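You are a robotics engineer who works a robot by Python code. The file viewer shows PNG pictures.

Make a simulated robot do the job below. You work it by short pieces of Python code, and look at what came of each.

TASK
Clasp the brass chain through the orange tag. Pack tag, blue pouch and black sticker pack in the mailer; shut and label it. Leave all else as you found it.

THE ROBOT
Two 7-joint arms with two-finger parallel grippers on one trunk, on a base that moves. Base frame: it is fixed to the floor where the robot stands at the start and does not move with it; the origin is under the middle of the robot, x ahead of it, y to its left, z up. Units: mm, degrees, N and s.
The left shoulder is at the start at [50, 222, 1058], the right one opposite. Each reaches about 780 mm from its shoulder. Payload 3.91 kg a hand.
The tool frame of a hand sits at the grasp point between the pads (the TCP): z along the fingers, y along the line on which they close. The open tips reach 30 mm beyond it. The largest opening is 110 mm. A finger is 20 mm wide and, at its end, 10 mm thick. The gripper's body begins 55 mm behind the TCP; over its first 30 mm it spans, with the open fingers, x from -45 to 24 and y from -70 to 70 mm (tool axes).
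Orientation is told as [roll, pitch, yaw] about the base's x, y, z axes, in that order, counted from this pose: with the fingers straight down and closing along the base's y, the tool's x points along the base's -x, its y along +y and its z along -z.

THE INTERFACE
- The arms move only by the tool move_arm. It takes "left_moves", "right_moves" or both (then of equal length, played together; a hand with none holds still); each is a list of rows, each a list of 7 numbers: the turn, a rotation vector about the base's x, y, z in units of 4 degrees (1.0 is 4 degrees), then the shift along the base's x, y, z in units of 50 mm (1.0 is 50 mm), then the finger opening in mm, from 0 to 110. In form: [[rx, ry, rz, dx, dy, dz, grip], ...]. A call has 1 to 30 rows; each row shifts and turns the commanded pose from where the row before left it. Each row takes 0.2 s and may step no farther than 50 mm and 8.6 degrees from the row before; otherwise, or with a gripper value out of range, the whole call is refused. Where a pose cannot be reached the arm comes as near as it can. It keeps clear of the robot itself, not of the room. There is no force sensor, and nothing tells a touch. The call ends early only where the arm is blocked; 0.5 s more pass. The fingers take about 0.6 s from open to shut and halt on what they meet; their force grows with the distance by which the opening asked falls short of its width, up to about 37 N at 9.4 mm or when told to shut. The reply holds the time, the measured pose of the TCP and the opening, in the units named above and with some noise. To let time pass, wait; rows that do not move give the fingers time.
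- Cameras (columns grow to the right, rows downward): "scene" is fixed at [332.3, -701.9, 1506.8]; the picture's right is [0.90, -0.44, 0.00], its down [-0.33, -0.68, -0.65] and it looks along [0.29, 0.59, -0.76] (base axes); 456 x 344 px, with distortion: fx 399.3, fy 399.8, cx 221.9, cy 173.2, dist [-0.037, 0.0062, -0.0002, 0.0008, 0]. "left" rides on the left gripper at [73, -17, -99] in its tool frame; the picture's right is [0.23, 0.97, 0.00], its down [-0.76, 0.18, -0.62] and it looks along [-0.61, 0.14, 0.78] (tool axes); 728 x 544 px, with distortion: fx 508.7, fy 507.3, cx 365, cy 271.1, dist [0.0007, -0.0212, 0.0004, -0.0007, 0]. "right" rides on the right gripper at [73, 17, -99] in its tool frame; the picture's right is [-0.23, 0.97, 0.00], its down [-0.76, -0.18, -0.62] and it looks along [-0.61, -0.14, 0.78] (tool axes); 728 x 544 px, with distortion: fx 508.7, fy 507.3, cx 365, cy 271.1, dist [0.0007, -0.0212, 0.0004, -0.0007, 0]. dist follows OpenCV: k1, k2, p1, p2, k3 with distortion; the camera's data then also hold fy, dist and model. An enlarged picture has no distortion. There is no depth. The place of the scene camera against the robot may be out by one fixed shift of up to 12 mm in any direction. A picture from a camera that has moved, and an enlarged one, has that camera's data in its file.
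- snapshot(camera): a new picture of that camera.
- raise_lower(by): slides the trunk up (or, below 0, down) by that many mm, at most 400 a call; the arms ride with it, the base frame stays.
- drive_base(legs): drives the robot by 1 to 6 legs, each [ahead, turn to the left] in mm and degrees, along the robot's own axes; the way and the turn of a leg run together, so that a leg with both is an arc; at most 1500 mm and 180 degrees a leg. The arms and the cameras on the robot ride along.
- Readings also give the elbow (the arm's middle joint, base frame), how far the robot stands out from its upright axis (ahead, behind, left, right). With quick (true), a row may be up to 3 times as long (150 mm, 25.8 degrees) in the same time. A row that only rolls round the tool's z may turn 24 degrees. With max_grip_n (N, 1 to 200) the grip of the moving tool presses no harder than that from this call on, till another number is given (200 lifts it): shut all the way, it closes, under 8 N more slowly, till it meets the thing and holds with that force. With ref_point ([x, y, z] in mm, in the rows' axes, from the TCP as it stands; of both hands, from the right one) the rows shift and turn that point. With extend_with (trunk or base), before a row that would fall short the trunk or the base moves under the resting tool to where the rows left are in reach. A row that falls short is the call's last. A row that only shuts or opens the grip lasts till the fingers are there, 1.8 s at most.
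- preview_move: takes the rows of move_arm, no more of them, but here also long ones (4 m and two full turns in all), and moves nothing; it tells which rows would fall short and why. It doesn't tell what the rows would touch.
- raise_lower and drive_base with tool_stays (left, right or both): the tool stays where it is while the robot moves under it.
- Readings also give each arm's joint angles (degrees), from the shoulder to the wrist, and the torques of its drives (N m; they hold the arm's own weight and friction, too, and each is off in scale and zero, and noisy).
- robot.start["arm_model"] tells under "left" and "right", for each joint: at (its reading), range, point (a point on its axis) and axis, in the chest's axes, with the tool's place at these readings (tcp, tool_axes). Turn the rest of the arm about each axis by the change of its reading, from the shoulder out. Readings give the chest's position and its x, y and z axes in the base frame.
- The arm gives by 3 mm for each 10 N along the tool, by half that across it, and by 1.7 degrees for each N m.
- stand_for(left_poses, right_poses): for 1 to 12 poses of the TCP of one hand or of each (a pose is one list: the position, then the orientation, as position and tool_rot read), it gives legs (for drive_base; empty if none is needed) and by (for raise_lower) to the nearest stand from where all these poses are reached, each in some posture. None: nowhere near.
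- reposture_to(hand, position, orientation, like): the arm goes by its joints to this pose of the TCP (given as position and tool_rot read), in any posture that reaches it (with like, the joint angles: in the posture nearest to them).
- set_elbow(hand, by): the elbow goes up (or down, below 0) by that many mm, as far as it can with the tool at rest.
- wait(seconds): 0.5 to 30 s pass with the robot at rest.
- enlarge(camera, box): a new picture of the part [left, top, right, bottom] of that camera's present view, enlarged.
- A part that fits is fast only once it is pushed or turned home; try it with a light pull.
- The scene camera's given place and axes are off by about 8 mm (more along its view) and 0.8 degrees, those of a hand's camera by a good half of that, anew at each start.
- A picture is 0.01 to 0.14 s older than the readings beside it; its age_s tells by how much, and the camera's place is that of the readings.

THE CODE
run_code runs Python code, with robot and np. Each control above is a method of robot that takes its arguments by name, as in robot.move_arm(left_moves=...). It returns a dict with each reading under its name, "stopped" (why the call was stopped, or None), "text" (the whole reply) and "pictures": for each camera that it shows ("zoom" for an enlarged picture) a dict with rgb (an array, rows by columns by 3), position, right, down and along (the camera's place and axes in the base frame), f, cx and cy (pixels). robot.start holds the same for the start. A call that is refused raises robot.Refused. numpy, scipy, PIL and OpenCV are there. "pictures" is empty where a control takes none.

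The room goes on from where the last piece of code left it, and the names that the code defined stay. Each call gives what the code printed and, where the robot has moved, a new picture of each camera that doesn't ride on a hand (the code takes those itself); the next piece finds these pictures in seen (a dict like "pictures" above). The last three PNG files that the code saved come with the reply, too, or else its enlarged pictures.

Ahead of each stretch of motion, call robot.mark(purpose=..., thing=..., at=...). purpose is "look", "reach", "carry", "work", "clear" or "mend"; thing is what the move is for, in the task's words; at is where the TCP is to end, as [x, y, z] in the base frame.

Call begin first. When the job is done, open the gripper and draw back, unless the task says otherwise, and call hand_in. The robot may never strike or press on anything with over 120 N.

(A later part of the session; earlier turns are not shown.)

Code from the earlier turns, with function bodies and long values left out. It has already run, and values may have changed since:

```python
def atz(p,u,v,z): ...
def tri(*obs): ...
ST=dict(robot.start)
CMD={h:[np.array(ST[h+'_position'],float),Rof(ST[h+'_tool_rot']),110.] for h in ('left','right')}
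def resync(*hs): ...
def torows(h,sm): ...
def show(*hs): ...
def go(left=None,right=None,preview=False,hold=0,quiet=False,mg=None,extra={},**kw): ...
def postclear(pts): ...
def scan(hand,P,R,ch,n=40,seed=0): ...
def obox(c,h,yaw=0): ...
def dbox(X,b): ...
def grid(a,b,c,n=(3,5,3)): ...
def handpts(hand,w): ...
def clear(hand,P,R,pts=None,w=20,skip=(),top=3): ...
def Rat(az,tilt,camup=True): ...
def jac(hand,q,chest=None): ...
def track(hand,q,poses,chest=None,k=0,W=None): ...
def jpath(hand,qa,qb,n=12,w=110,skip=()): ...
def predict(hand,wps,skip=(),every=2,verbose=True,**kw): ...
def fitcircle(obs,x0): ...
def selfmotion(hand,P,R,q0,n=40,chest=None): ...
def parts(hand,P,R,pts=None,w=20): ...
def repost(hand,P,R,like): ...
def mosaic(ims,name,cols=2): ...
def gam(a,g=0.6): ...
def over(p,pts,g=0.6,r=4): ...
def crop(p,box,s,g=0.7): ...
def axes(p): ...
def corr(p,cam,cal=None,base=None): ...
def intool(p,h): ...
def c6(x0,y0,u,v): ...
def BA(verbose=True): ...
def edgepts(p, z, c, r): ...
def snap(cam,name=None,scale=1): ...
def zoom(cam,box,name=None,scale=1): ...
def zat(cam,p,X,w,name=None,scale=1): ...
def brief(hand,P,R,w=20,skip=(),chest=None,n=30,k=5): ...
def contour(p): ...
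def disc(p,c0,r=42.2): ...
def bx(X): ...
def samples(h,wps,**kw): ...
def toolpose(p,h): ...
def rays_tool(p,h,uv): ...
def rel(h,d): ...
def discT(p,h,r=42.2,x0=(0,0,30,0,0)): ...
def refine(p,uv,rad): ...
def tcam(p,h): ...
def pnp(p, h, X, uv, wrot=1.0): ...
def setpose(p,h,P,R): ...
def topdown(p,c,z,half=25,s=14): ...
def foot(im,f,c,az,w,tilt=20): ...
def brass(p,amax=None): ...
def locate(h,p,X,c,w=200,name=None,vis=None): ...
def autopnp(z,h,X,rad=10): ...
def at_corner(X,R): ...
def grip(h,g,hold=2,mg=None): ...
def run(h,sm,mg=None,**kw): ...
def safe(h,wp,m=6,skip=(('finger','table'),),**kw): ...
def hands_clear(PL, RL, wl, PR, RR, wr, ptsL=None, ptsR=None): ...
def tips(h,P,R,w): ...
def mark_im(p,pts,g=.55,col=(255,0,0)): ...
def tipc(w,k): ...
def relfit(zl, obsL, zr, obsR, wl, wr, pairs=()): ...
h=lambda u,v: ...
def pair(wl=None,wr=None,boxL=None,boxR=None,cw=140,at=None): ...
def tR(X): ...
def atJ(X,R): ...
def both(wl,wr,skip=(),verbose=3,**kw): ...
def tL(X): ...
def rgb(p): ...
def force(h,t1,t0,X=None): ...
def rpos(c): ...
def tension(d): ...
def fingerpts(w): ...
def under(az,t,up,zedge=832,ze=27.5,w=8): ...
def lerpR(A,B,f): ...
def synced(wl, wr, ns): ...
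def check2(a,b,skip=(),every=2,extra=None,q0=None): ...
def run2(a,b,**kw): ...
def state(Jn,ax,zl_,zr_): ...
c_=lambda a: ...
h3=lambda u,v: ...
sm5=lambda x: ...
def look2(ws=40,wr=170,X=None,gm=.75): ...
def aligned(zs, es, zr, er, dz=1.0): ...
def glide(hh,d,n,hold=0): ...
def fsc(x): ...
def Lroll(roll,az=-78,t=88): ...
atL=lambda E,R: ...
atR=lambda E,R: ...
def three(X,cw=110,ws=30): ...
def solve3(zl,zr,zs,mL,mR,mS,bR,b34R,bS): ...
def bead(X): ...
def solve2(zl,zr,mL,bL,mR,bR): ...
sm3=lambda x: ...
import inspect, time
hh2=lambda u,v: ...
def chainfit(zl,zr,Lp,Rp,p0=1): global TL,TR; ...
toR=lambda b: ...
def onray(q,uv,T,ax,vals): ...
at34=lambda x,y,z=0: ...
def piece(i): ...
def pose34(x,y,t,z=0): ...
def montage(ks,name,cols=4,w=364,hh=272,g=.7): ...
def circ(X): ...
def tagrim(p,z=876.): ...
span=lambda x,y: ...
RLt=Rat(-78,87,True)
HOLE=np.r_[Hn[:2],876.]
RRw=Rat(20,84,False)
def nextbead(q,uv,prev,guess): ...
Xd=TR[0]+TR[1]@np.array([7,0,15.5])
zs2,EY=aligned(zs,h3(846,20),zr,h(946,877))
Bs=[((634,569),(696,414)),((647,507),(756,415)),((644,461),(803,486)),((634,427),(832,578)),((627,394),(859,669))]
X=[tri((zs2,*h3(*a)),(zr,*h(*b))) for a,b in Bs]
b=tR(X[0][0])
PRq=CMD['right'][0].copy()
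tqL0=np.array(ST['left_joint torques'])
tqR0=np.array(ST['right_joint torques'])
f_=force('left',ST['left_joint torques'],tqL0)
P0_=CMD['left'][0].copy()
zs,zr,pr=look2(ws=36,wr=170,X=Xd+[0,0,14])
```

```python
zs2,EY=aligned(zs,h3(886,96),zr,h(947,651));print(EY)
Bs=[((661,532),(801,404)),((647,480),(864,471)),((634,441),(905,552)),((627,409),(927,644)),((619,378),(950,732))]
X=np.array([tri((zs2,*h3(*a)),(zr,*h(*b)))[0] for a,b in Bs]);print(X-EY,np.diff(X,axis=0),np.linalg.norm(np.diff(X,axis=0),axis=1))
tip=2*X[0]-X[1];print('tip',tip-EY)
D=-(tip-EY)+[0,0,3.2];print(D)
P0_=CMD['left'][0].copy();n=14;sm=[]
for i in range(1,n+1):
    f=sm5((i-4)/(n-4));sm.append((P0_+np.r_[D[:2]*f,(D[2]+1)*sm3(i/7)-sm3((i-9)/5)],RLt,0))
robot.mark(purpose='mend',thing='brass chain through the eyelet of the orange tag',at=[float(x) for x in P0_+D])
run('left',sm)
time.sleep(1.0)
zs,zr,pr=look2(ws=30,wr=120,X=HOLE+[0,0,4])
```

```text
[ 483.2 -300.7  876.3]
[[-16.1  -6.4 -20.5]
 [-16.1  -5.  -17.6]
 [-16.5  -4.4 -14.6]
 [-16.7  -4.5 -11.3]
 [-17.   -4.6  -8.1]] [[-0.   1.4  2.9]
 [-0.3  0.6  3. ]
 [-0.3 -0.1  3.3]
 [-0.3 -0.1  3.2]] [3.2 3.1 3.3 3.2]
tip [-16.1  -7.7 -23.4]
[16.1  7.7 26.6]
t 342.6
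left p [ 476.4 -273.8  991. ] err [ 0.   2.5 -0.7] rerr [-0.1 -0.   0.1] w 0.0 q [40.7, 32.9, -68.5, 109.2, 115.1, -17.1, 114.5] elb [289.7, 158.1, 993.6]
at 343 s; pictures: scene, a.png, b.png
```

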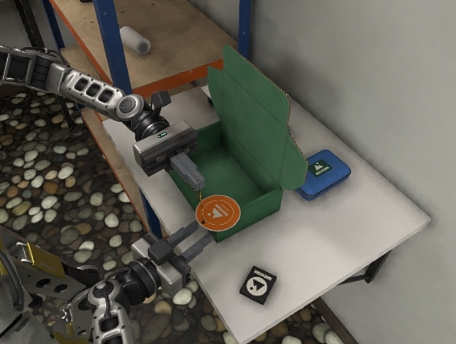

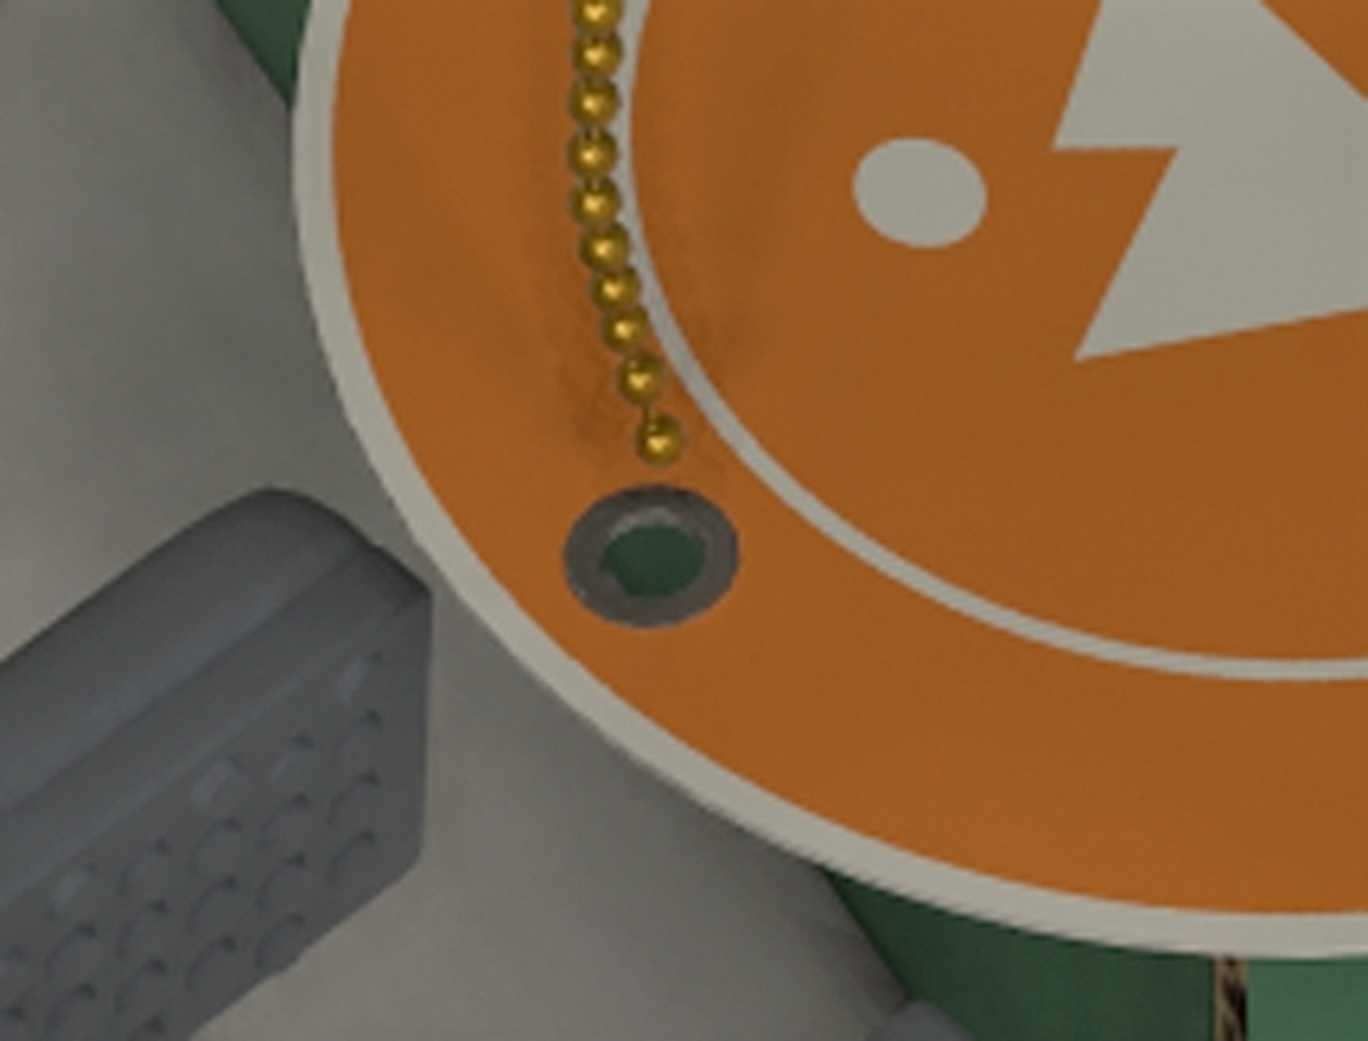

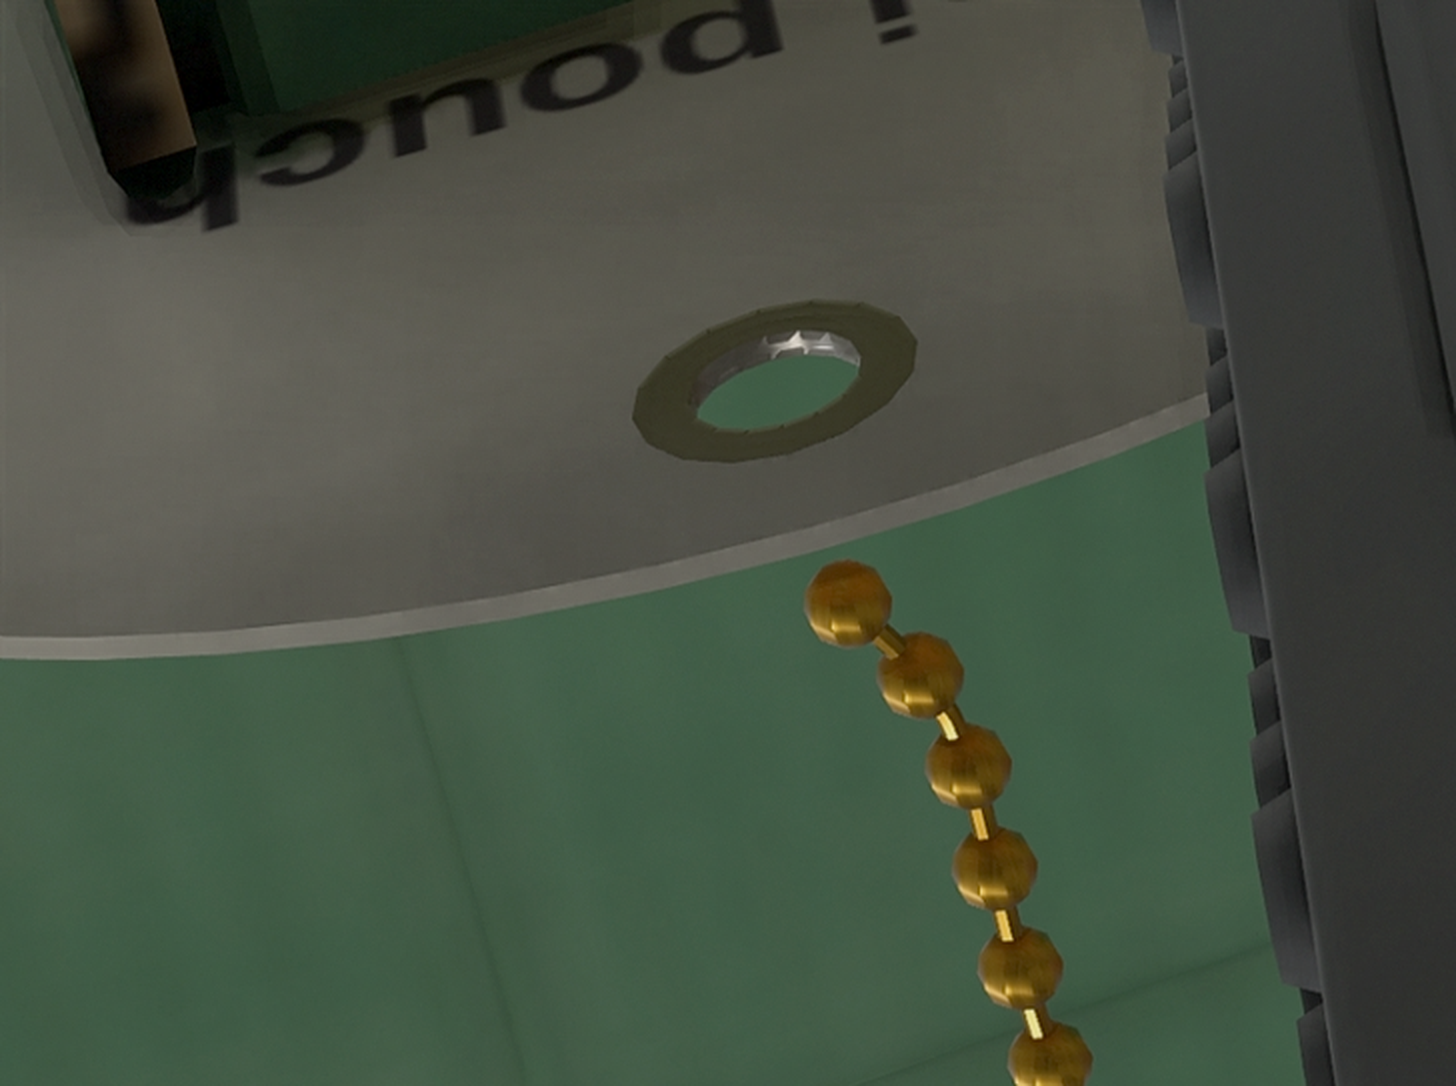

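```python
zs2,EY=aligned(zs,h3(652,556),zr,h(775,381));print(EY)
Bs=[((659,439),(848,603)),((639,378),(920,675)),((624,329),(968,766)),((616,288),(994,868))]
X=np.array([tri((zs2,*h3(*a)),(zr,*h(*b)))[0] for a,b in Bs]);print(X-EY,np.diff(X,axis=0),np.linalg.norm(np.diff(X,axis=0),axis=1))
dd_=(X[0]-X[1]);tip=X[0]+dd_*3.1/np.linalg.norm(dd_);print('tip',tip-EY)
d1=-(tip-EY)+[0,0,.3];assert np.linalg.norm(d1[:2])<2.5
d2=np.r_[dd_[:2],-3.];d3=np.r_[(X[1]-X[2])[:2]+dd_[:2]*.8,-4.]
P0_=CMD['left'][0].copy()
run('left',[(P0_+x,RLt,0) for x in (d1*[.5,.5,.15],d1*[1,1,.4],d1*[1,1,.7],d1,d1+d2*.5,d1+d2,d1+d2+d3*.5,d1+d2+d3)])
time.sleep(.4)
zs,zr,pr=look2(ws=30,wr=120,X=HOLE+[0,0,0])
```

```text
[ 483.2 -300.7  876.3]
[[ 1.   0.8  6.8]
 [ 0.8  2.2  9.7]
 [ 0.5  2.8 12.7]
 [ 0.2  2.7 16. ]] [[-0.2  1.4  2.8]
 [-0.3  0.6  3.1]
 [-0.3 -0.1  3.2]] [3.2 3.1 3.2]
tip [ 1.2 -0.6  4.1]
t 345.2
left p [ 475.5 -278.5  981.9] err [-0.3  0.3  1. ] rerr [-0.1 -0.   0.1] w 0.0 q [38.5, 31.6, -67.6, 107.7, 115.4, -17.9, 111.9] elb [285.2, 153.1, 985.1]
at 345 s; pictures: scene, a.png, b.png
```

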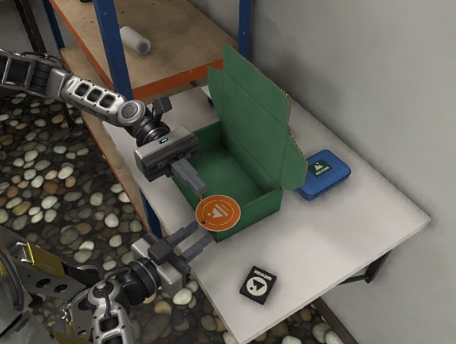

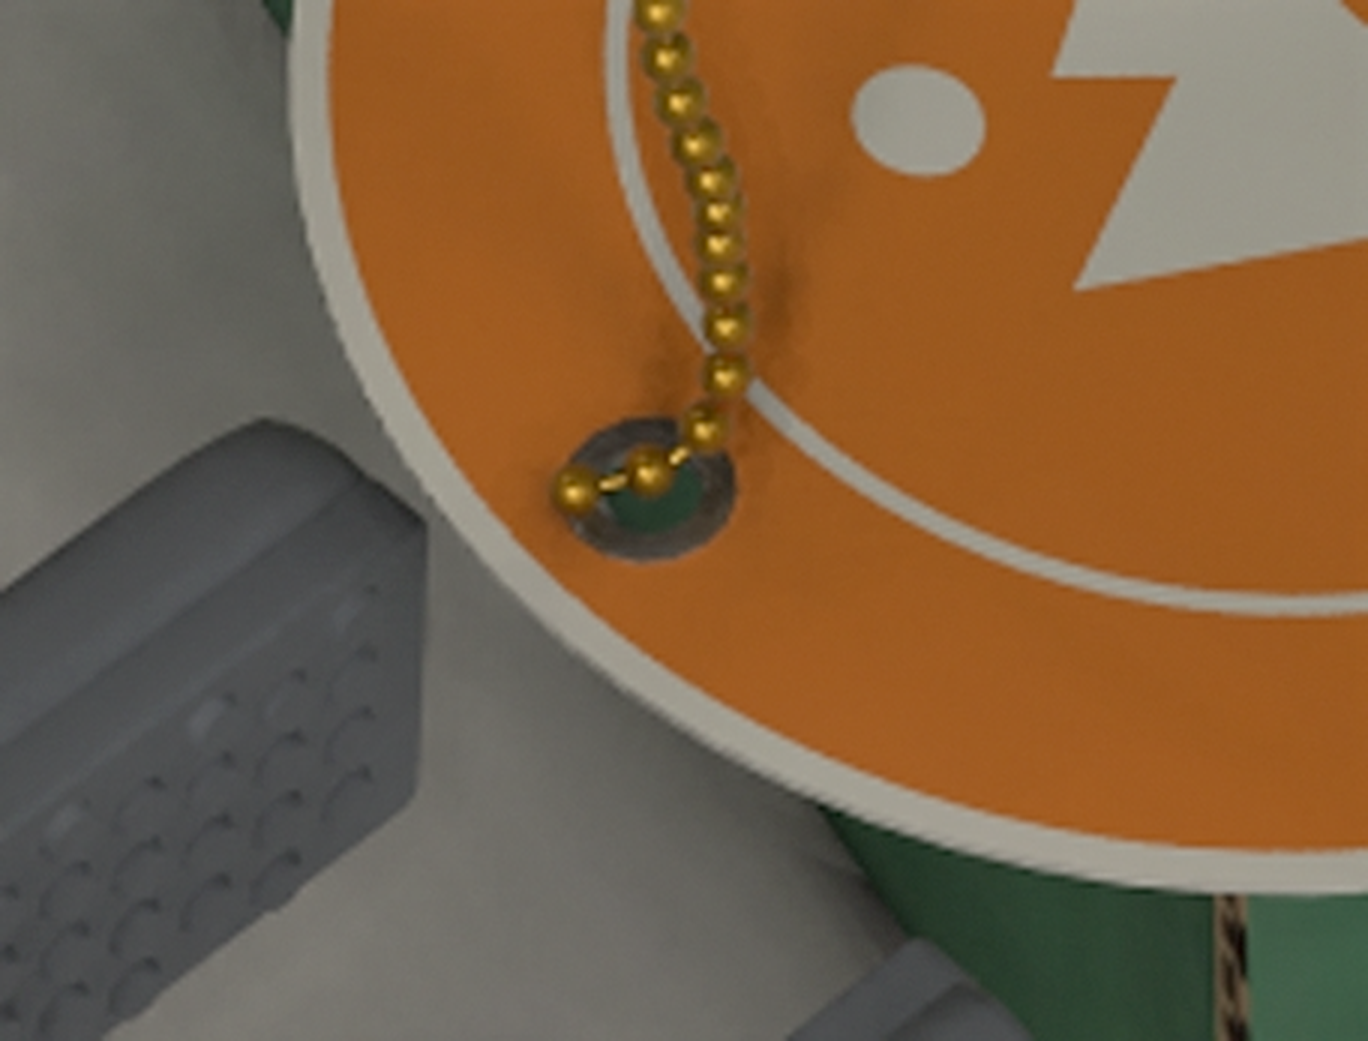

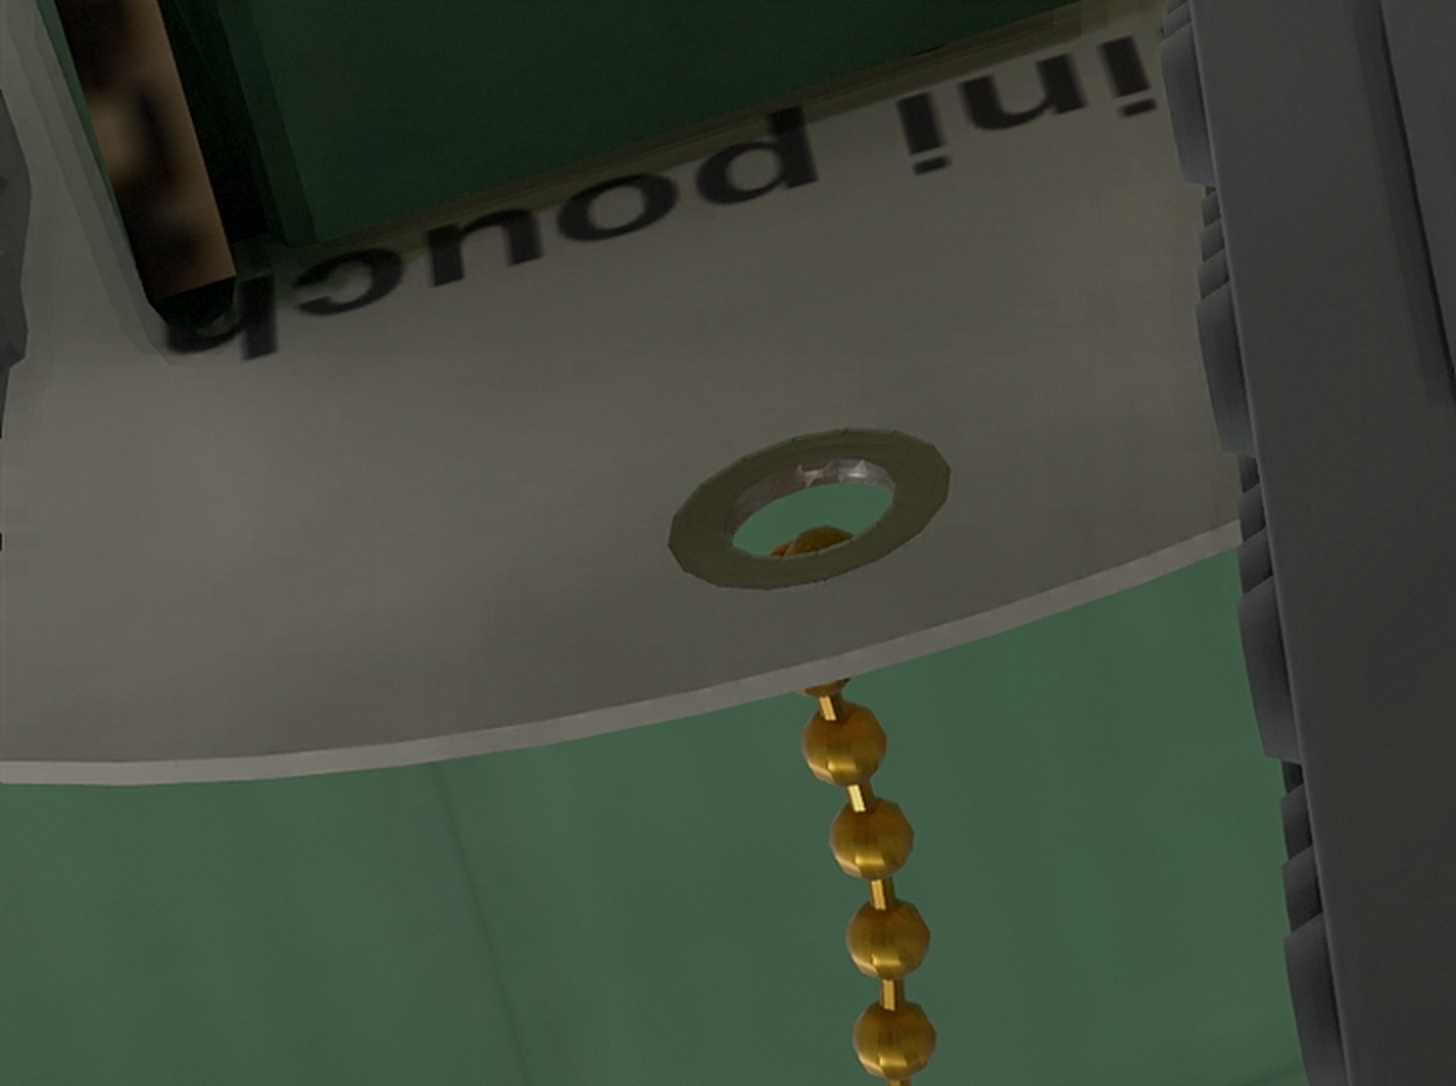

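```python
zs2,EY=aligned(zs,h3(648,490),zr,h(810,509));print(EY)
for uv in ((575,491),(649,473),(703,429)): print([np.round(atz(zs2,*h3(*uv),EY[2]+z)-EY,1) for z in (1.2,2,3)])
Pm=P0_.copy();D0=CMD['left'][0]-Pm;print(D0)
D1=np.array([3,.4,-5.4])
run('left',[(Pm+D0+(D1-D0)*f,RLt,0) for f in (.12,.3,.5,.7,.88,1)])
time.sleep(.4)
zs,zr,pr=look2(ws=24,wr=110,X=HOLE+[0,0,2])
```

```text
[ 483.  -300.7  876.2]
[array([-3.1,  0.5,  1.2]), array([-3.3,  0. ,  2. ]), array([-3.5, -0.6,  3. ])]
[array([0.1, 0. , 1.2]), array([-0.1, -0.5,  2. ]), array([-0.3, -1.2,  3. ])]
[array([3. , 1.1, 1.2]), array([2.8, 0.5, 2. ]), array([ 2.6, -0.1,  3. ])]
[ -0.5  -2.5 -10.8]
t 346.9
left p [ 478.8 -273.4  984.5] err [-0.6  2.5 -1.8] rerr [-0.1 -0.   0.1] w 0.0 q [38.9, 32.2, -66.9, 107.9, 115.9, -18.6, 112.3] elb [287.0, 158.3, 987.1]
at 347 s; pictures: scene, a.png, b.png
```

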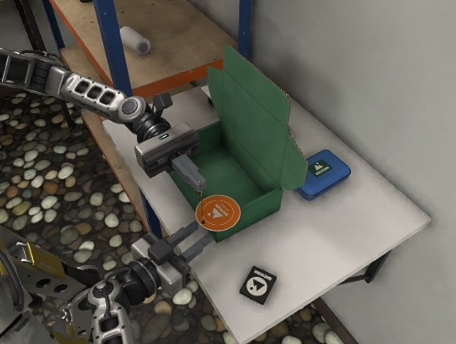

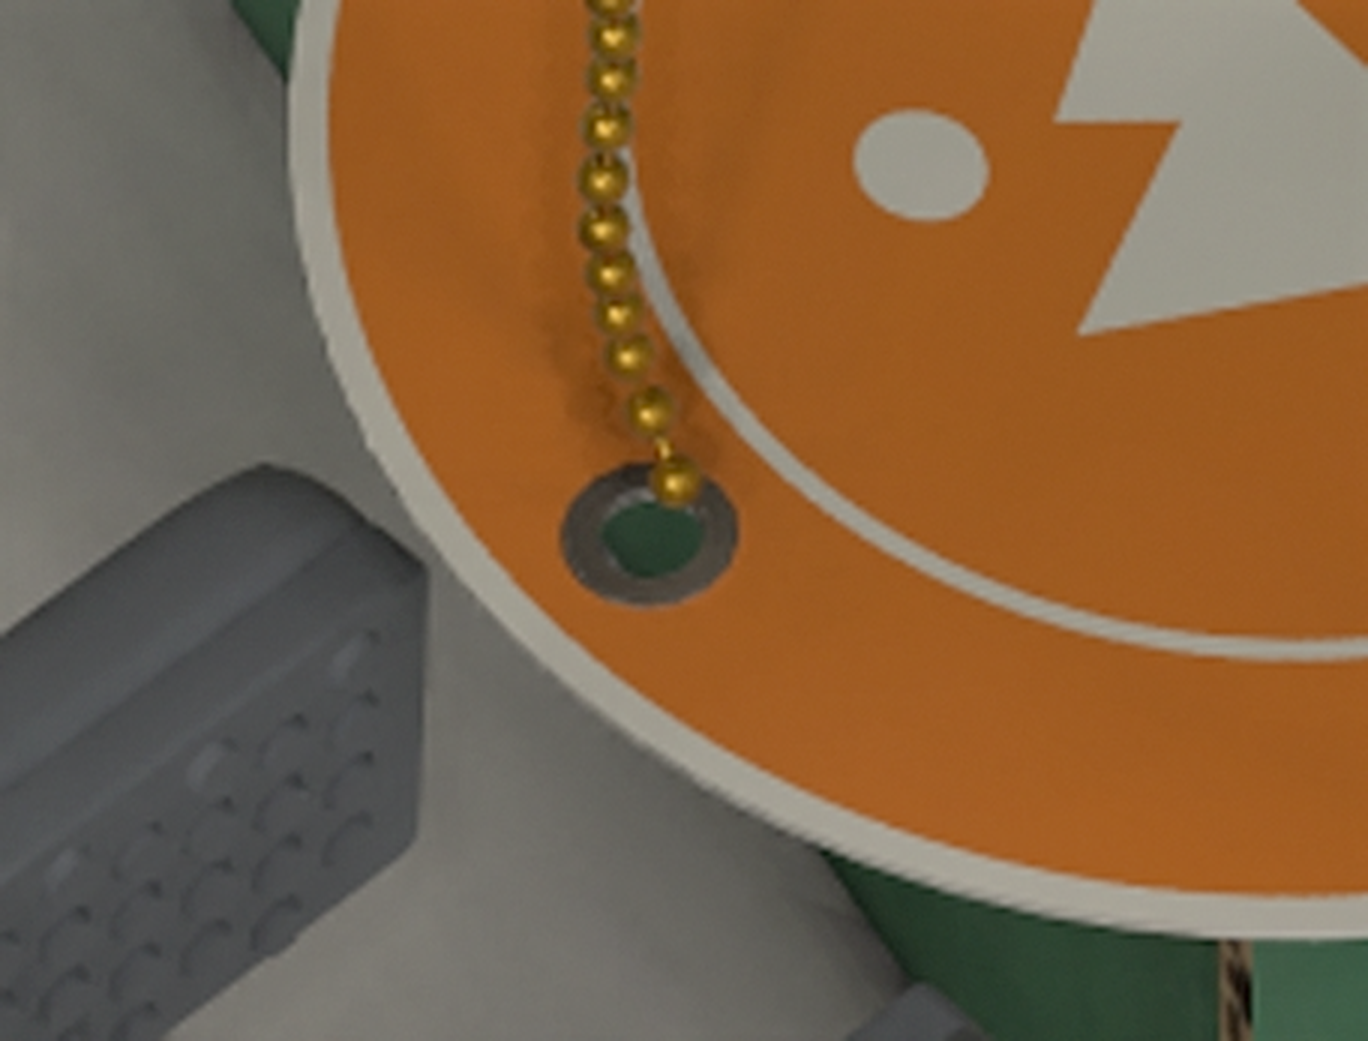

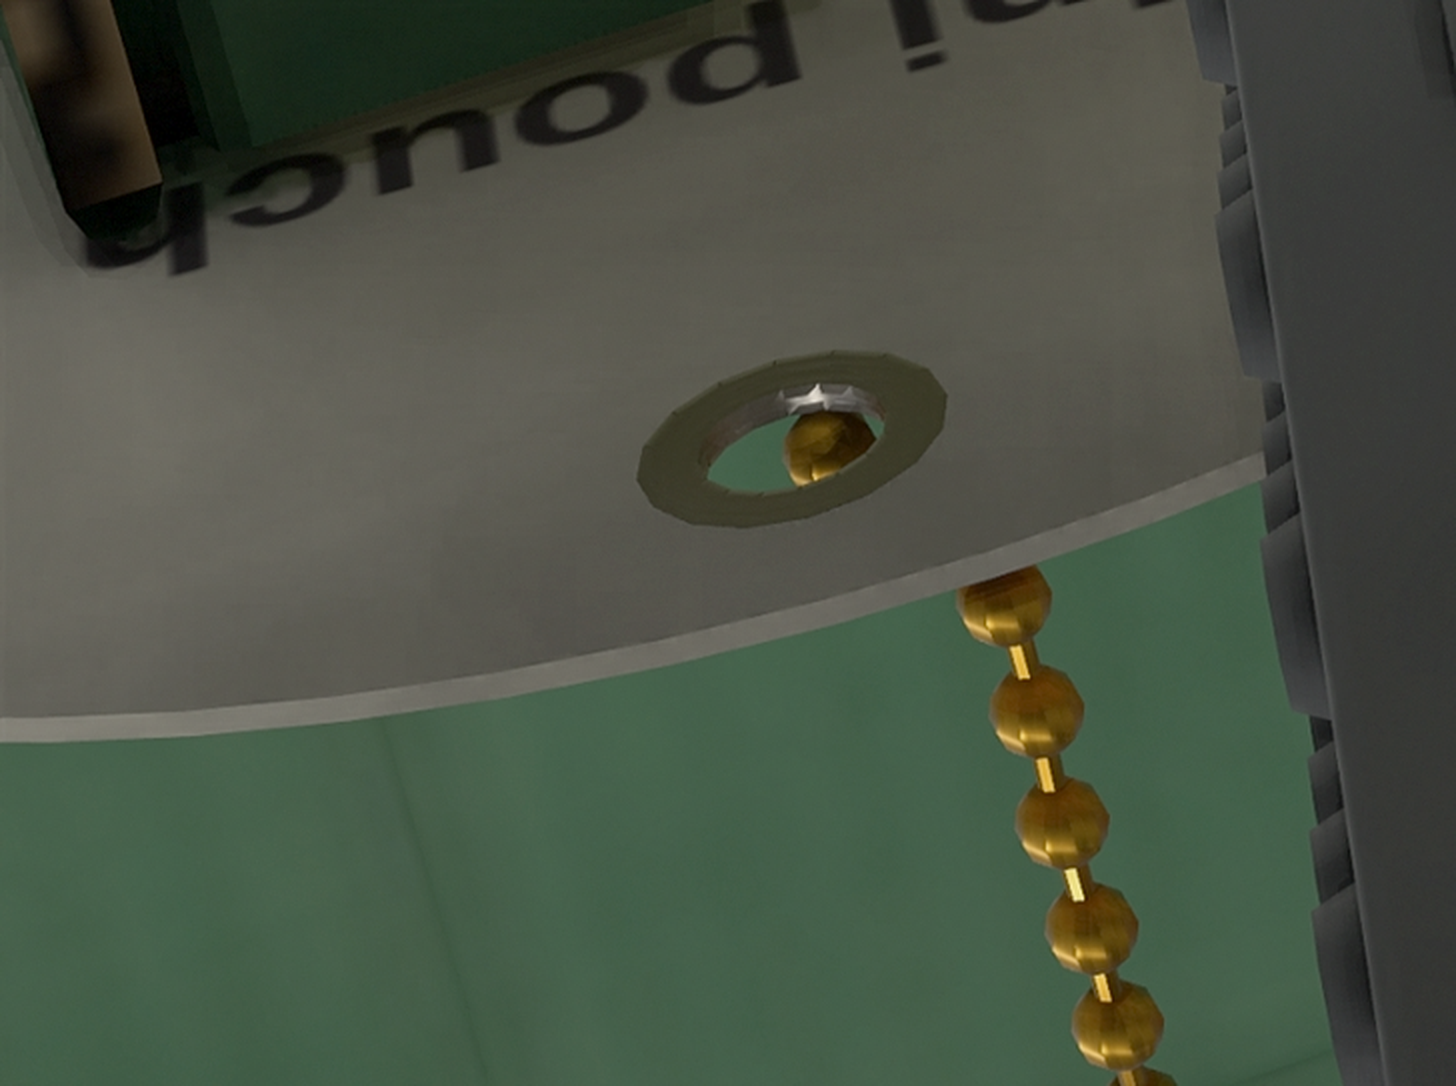

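```python
zs2,EY=aligned(zs,h3(650,534),zr,h(792,439));print(EY)
Bs=[((676,483),(829,450)),((627,355),(1004,600)),((619,314),(1036,711)),((609,273),(1062,823))]
X=np.array([tri((zs2,*h3(*a)),(zr,*h(*b)))[0] for a,b in Bs]);print(X-EY)
B34,s1=nextbead(zs2,h3(650,409),X[1],np.array([0,-.8,-3.]));print('34',B34-EY,np.linalg.norm(B34-X[0]),X[0]-B34)
```

```text
[ 483.1 -300.8  876.3]
[[ 1.9  1.3  0.8]
 [ 1.3  4.6  6.2]
 [ 1.   4.6  9.4]
 [ 0.7  4.5 12.6]]
34 [1.8 3.7 3.2] 3.4198778928652254 [ 0.1 -2.4 -2.5]
at 347 s; pictures: none, as the robot has not moved
```

```python
P0_=CMD['left'][0].copy()
ds=[(-.6,-1,-.1),(-1.3,-2.2,-.3),(-2,-3.3,-.6),(-2.5,-4,-1.1),(-2.6,-4.2,-2),(-2.6,-4.2,-3),(-2.6,-4.2,-4)]
run('left',[(P0_+np.array(x),RLt,0) for x in ds])
time.sleep(.4)
zs,zr,pr=look2(ws=24,wr=110,X=HOLE+[0,0,0])
```

```text
t 348.7
left p [ 477.9 -280.1  982.5] err [1.1 0.  0.2] rerr [-0.2 -0.  -0.1] w 0.0 q [38.6, 31.6, -67.5, 107.6, 115.3, -18.1, 112.1] elb [285.0, 152.5, 982.9]
at 349 s; pictures: scene, a.png, b.png
```

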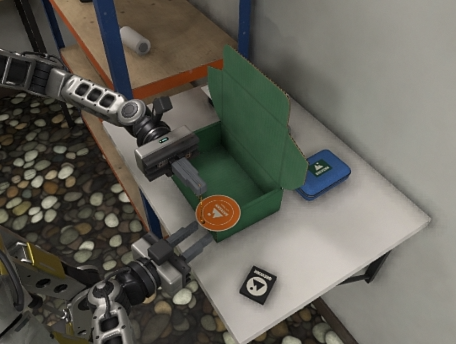

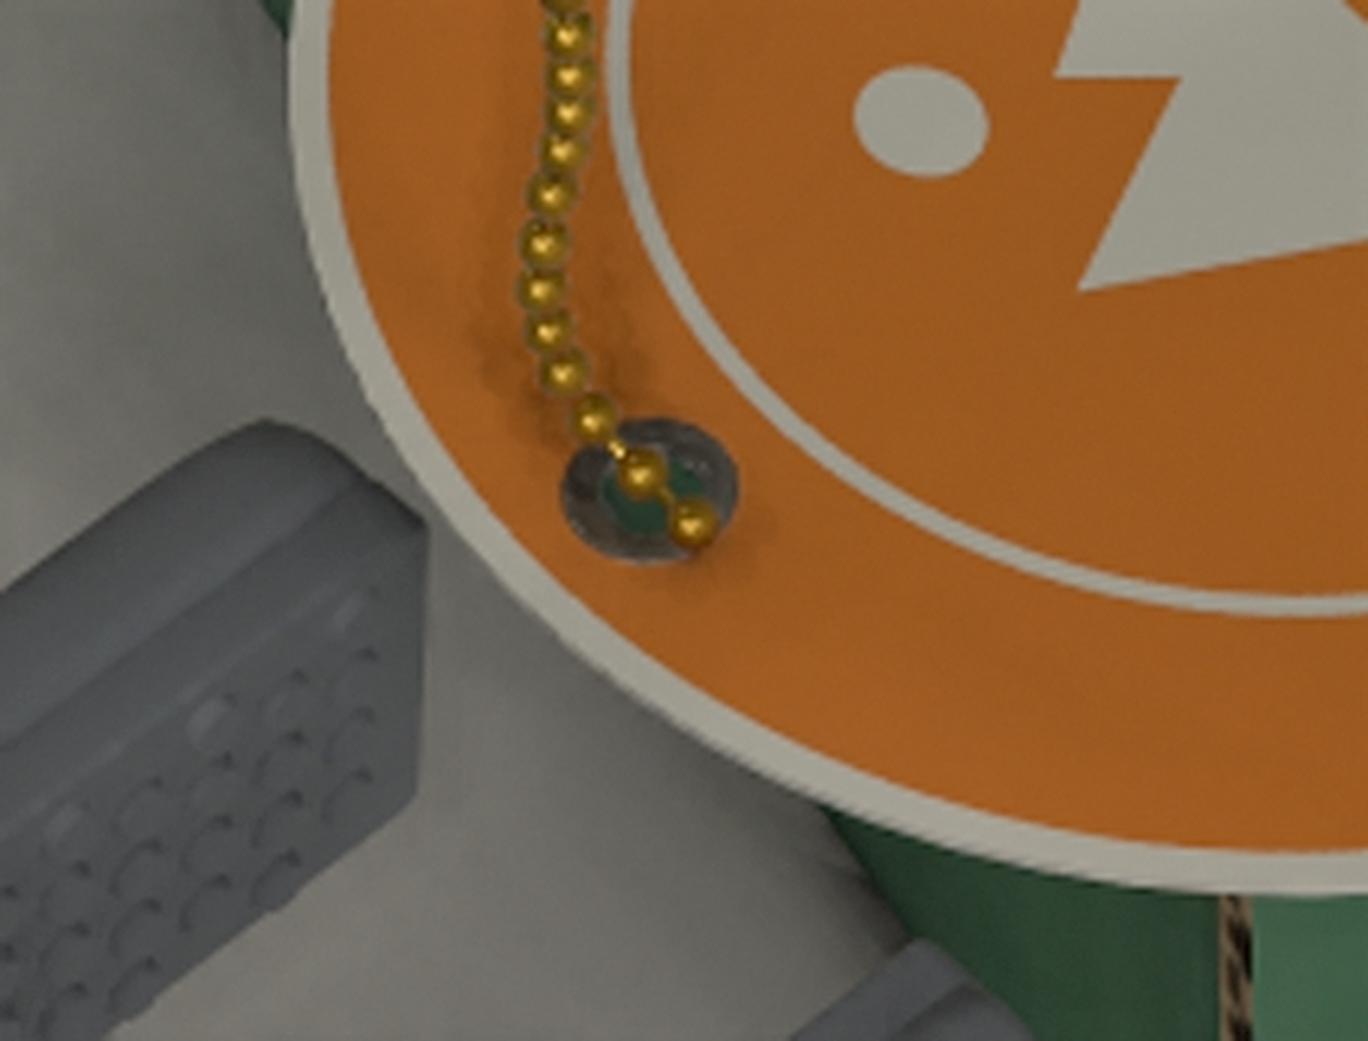

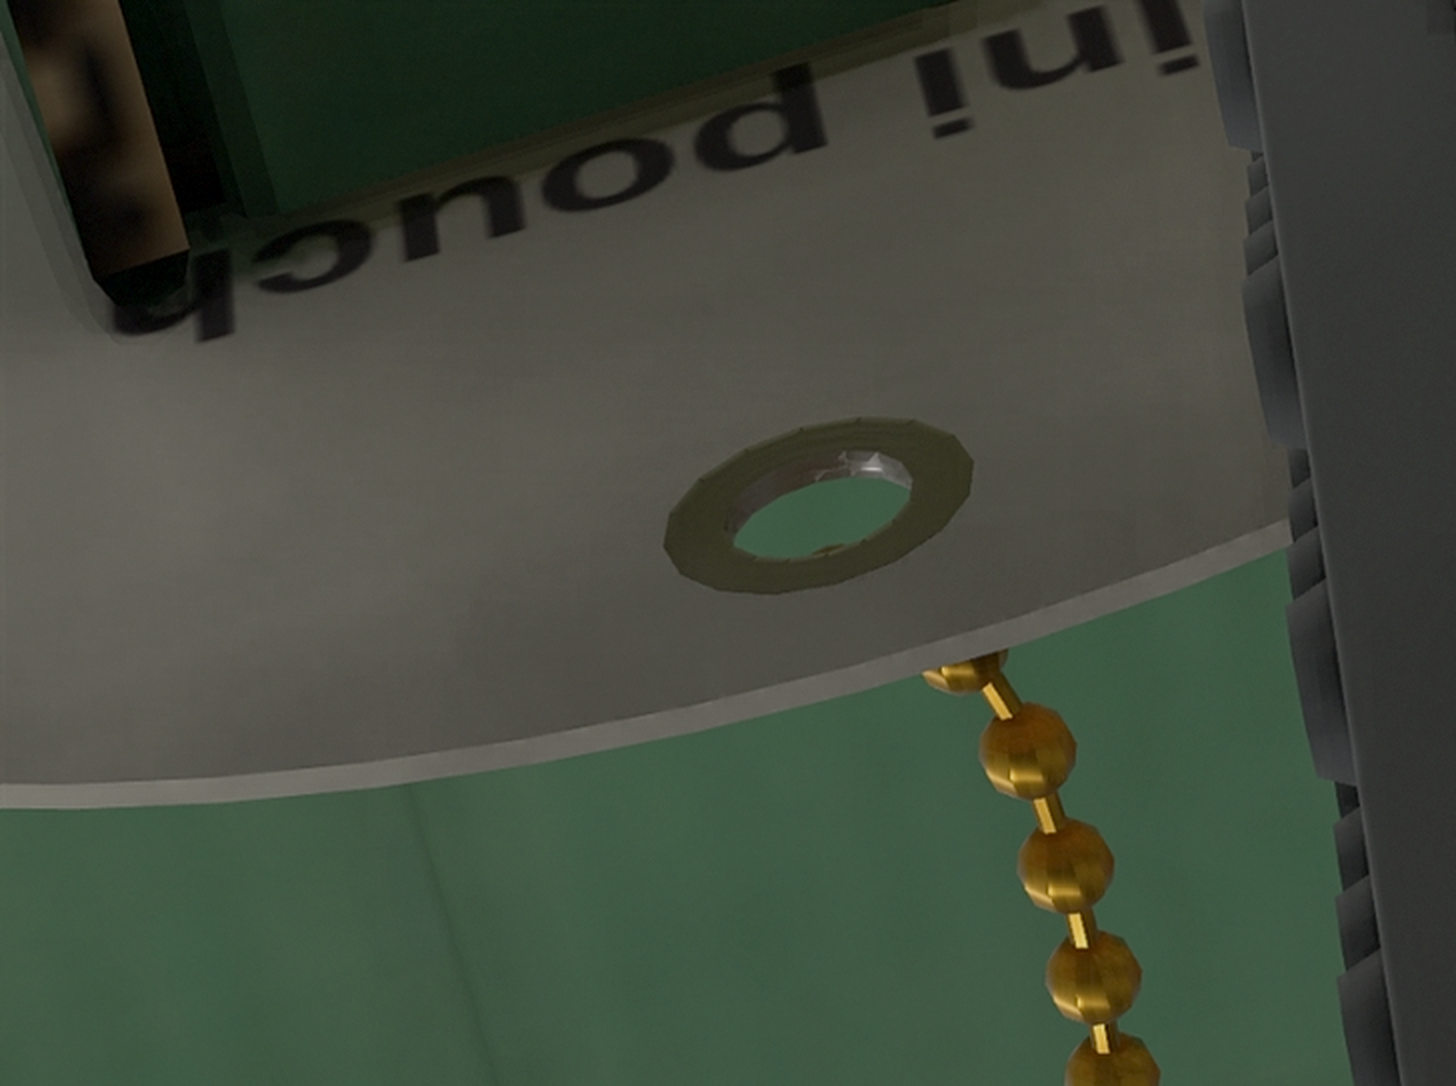

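```python
zs2,EY=aligned(zs,h3(650,490),zr,h(819,505));print(EY)
Bs=[((563,373),(963,650)),((548,332),(1027,750)),((541,289),(1065,866)),((543,243),(1093,975))]
X=np.array([tri((zs2,*h3(*a)),(zr,*h(*b)))[0] for a,b in Bs]);print(X-EY,np.linalg.norm(np.diff(X,axis=0),axis=1))
b=X[0]
for uv,g in (((595,417),(.5,-1.5,-2.7)),((642,472),(1,-2.4,-1.8)),((690,523),(1,-3,-.5))):
    b,s_=nextbead(zs2,h3(*uv),b,np.array(g));print(b-EY,round(s_,1))
print(CMD['left'][0]-Pm)
```

```text
[ 483.1 -300.8  876.3]
[[-1.5  3.2  4.1]
 [-2.   3.8  6.9]
 [-2.2  3.9 10.2]
 [-2.1  3.9 13.5]] [2.9 3.3 3.3]
[-0.8  3.7  1. ] 2.9
[ 0.3  1.7 -1.1] 0.8
[ 1.2 -1.4 -1.4] 1.1
[ 0.4 -3.8 -9.4]
at 349 s; pictures: none, as the robot has not moved
```

```python
S=[(690,523),(642,472),(595,417),(563,373),(548,332),(541,289),(543,243),(551,195),(562,151)]
Rr=[(963,650),(1027,750),(1065,866),(1093,975),(1112,1075)]
for k in (2,3,4):
    o=[tri((zs2,*h3(*a)),(zr,*h(*b))) for a,b in zip(S[k:],Rr)];X=np.array([x for x,e in o])
    print(k,np.round(X-EY,1).tolist(),[round(e[0],2) for x,e in o],np.linalg.norm(np.diff(X,axis=0),axis=1))
x,e=tri((zs2,*h3(*S[1])),(zr,*h(836,592)));print('34',x-EY,e)
for uv in S[:3]: print([np.round(atz(zs2,*h3(*uv),EY[2]+z)-EY,1) for z in (0,1,2,3)])
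```

```text
2 [[-1.4, 2.2, 3.3], [-2.3, 3.0, 6.1], [-2.9, 3.1, 9.2], [-3.0, 3.1, 12.4], [-2.8, 3.1, 15.6]] [np.float64(0.01), np.float64(0.08), np.float64(0.08), np.float64(0.09), np.float64(0.11)] [3.  3.2 3.2 3.2]
3 [[-1.5, 3.2, 4.1], [-2.0, 3.8, 6.9], [-2.2, 3.9, 10.2], [-2.1, 3.9, 13.5], [-1.6, 3.8, 16.8]] [np.float64(1.12), np.float64(0.87), np.float64(0.76), np.float64(0.66), np.float64(0.6)] [2.9 3.3 3.3 3.3]
4 [[-1.1, 4.0, 4.8], [-1.3, 4.6, 7.8], [-1.2, 4.7, 11.2], [-0.9, 4.6, 14.7], [-0.4, 4.5, 18.0]] [np.float64(1.92), np.float64(1.56), np.float64(1.33), np.float64(1.16), np.float64(0.99)] [3.  3.5 3.5 3.3]
34 [-0.2 -0.   1.4] [0.1 0.1]
[array([ 0.8, -2.2,  0. ]), array([ 0.6, -2.9,  1. ]), array([ 0.3, -3.5,  2. ]), array([ 0.1, -4.2,  3. ])]
[array([0.1, 1. , 0. ]), array([-0.2,  0.3,  1. ]), array([-0.4, -0.3,  2. ]), array([-0.7, -0.9,  3. ])]
[array([-0.6,  4.4,  0. ]), array([-0.8,  3.7,  1. ]), array([-1.1,  3.1,  2. ]), array([-1.3,  2.4,  3. ])]
at 349 s; pictures: none, as the robot has not moved
```

```python
D0=CMD['left'][0]-Pm;D1=np.array([-.9,.2,-2.2])
run('left',[(Pm+D0+(D1-D0)*np.array([f,f,g]),RLt,0) for f,g in ((.15,.15),(.45,.4),(.75,.7),(.95,.92),(1,1))])
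time.sleep(1.)
zs,zr,pr=look2(ws=24,wr=110,X=HOLE+[0,0,3])
```

```text
t 349.9
left p [ 476.8 -276.2  990.4] err [ 1.3 -0.1  0.9] rerr [-0.2 -0.   0.1] w 0.0 q [40.1, 32.7, -68.0, 109.0, 115.0, -17.4, 114.2] elb [289.9, 157.5, 992.1]
at 351 s; pictures: scene, a.png, b.png
```

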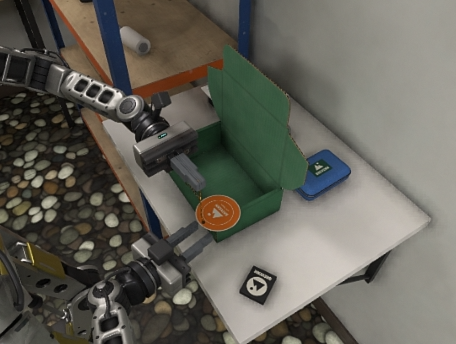

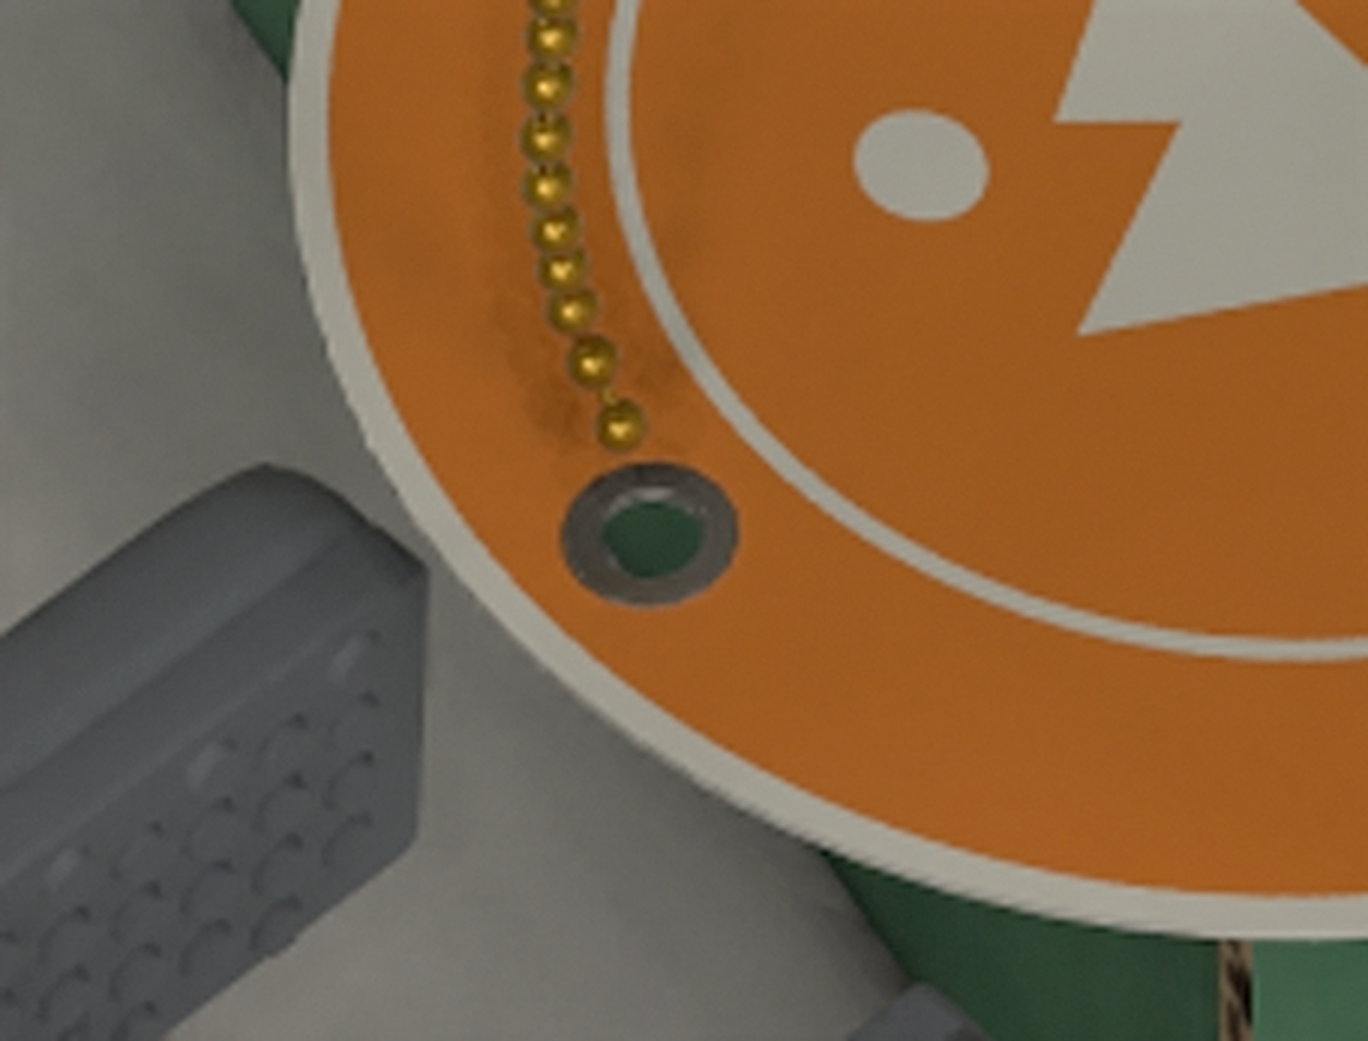

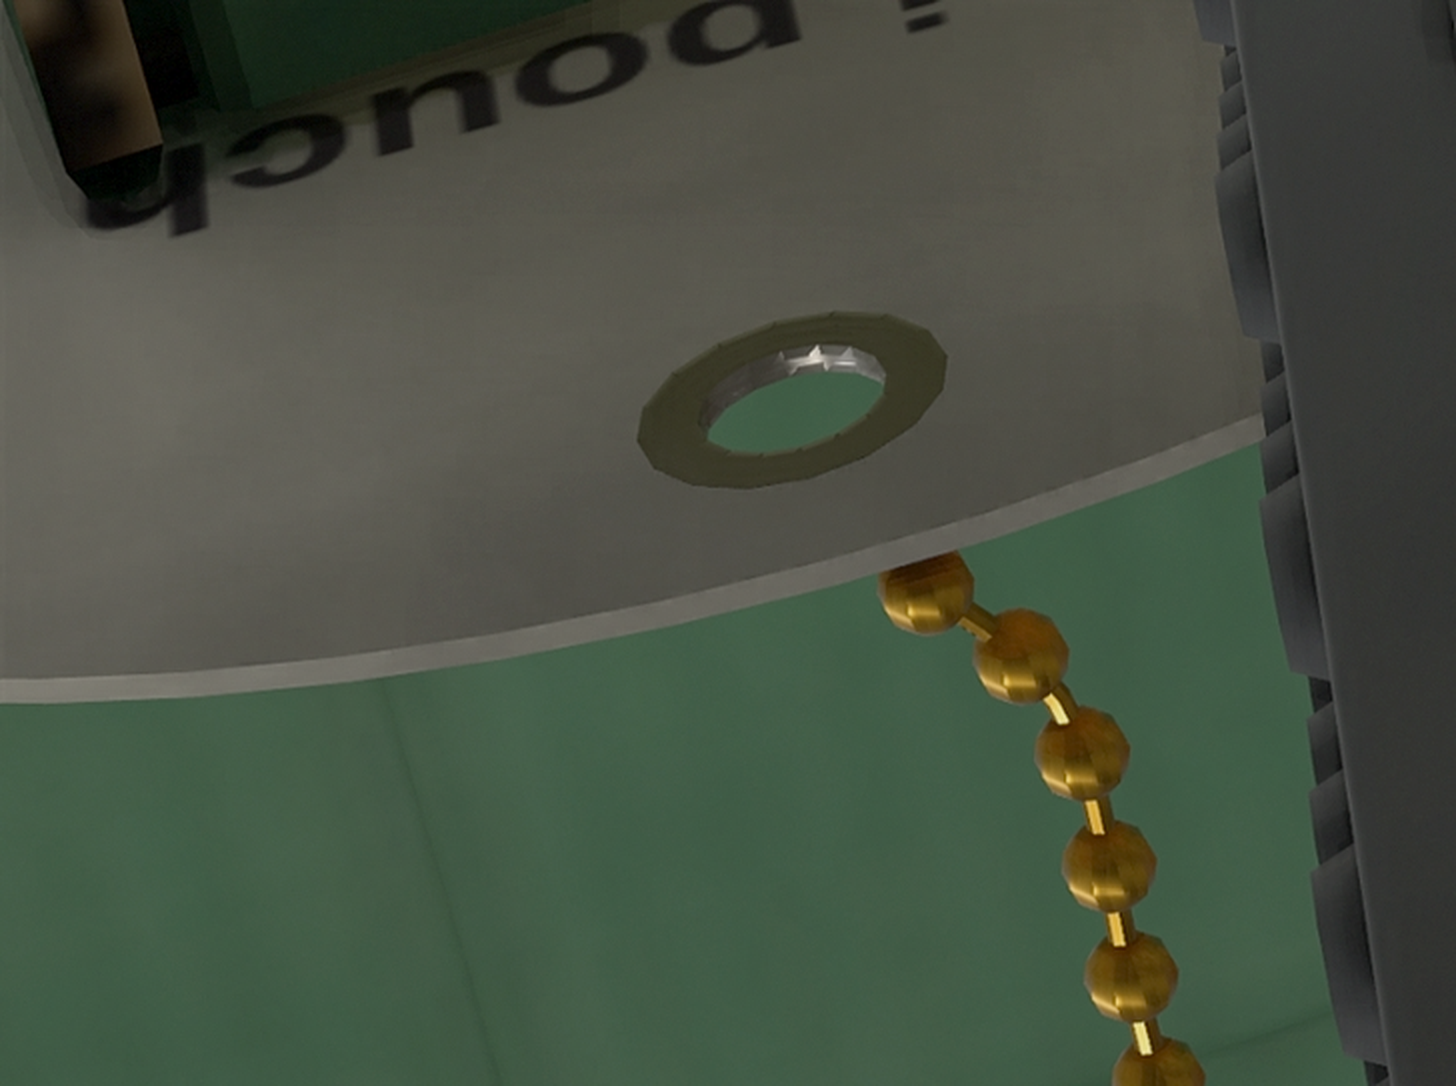

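```python
def endfit(es,er,Bs):
    global zs2,EY
    zs2,EY=aligned(zs,h3(*es),zr,h(*er))
    o=[tri((zs2,*h3(*a)),(zr,*h(*b))) for a,b in Bs];X=np.array([x for x,e in o])-EY
    with np.printoptions(precision=2): print(X,[round(e[0],2) for x,e in o],np.linalg.norm(np.diff(X,axis=0),axis=1))
    d=X[0]-X[1];d/=np.linalg.norm(d);print('tip',X[0]+3.1*d,'hook',np.degrees(np.arccos(-d[2])).round(),'az',np.degrees(np.arctan2(d[1],d[0])).round());return X
X=endfit((650,534),(792,400),[((621,426),(926,587)),((592,362),(1021,656)),((571,310),(1082,753)),((562,270),(1109,865)),((555,230),(1131,976))])
print(CMD['left'][0]-Pm)
```

```text
[[-0.13  2.1   5.18]
 [-0.55  3.9   7.76]
 [-1.02  4.72 10.76]
 [-1.33  4.64 13.94]
 [-1.57  4.48 17.15]] [np.float64(0.07), np.float64(0.08), np.float64(0.09), np.float64(0.08), np.float64(0.08)] [3.17 3.14 3.2  3.23]
tip [0.3 0.3 2.7] hook 36.0 az -77.0
[-0.9  0.2 -2.2]
at 351 s; pictures: none, as the robot has not moved
```

```python
P0_=CMD['left'][0].copy()
run('left',[(P0_+np.array(x),RLt,0) for x in ((0,0,-.7),(0,0,-1.7),(0,0,-2.7),(0,0,-3.3))])
time.sleep(.6)
zs,zr,pr=look2(ws=24,wr=110,X=HOLE+[0,0,3])
```

```text
t 351.8
left p [ 474.8 -274.4  986.2] err [-0.7  1.7  0. ] rerr [-0.1 -0.   0.1] w 0.0 q [39.2, 32.7, -67.7, 108.8, 115.1, -17.8, 113.3] elb [285.0, 158.0, 985.6]
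at 352 s; pictures: scene, a.png, b.png
```

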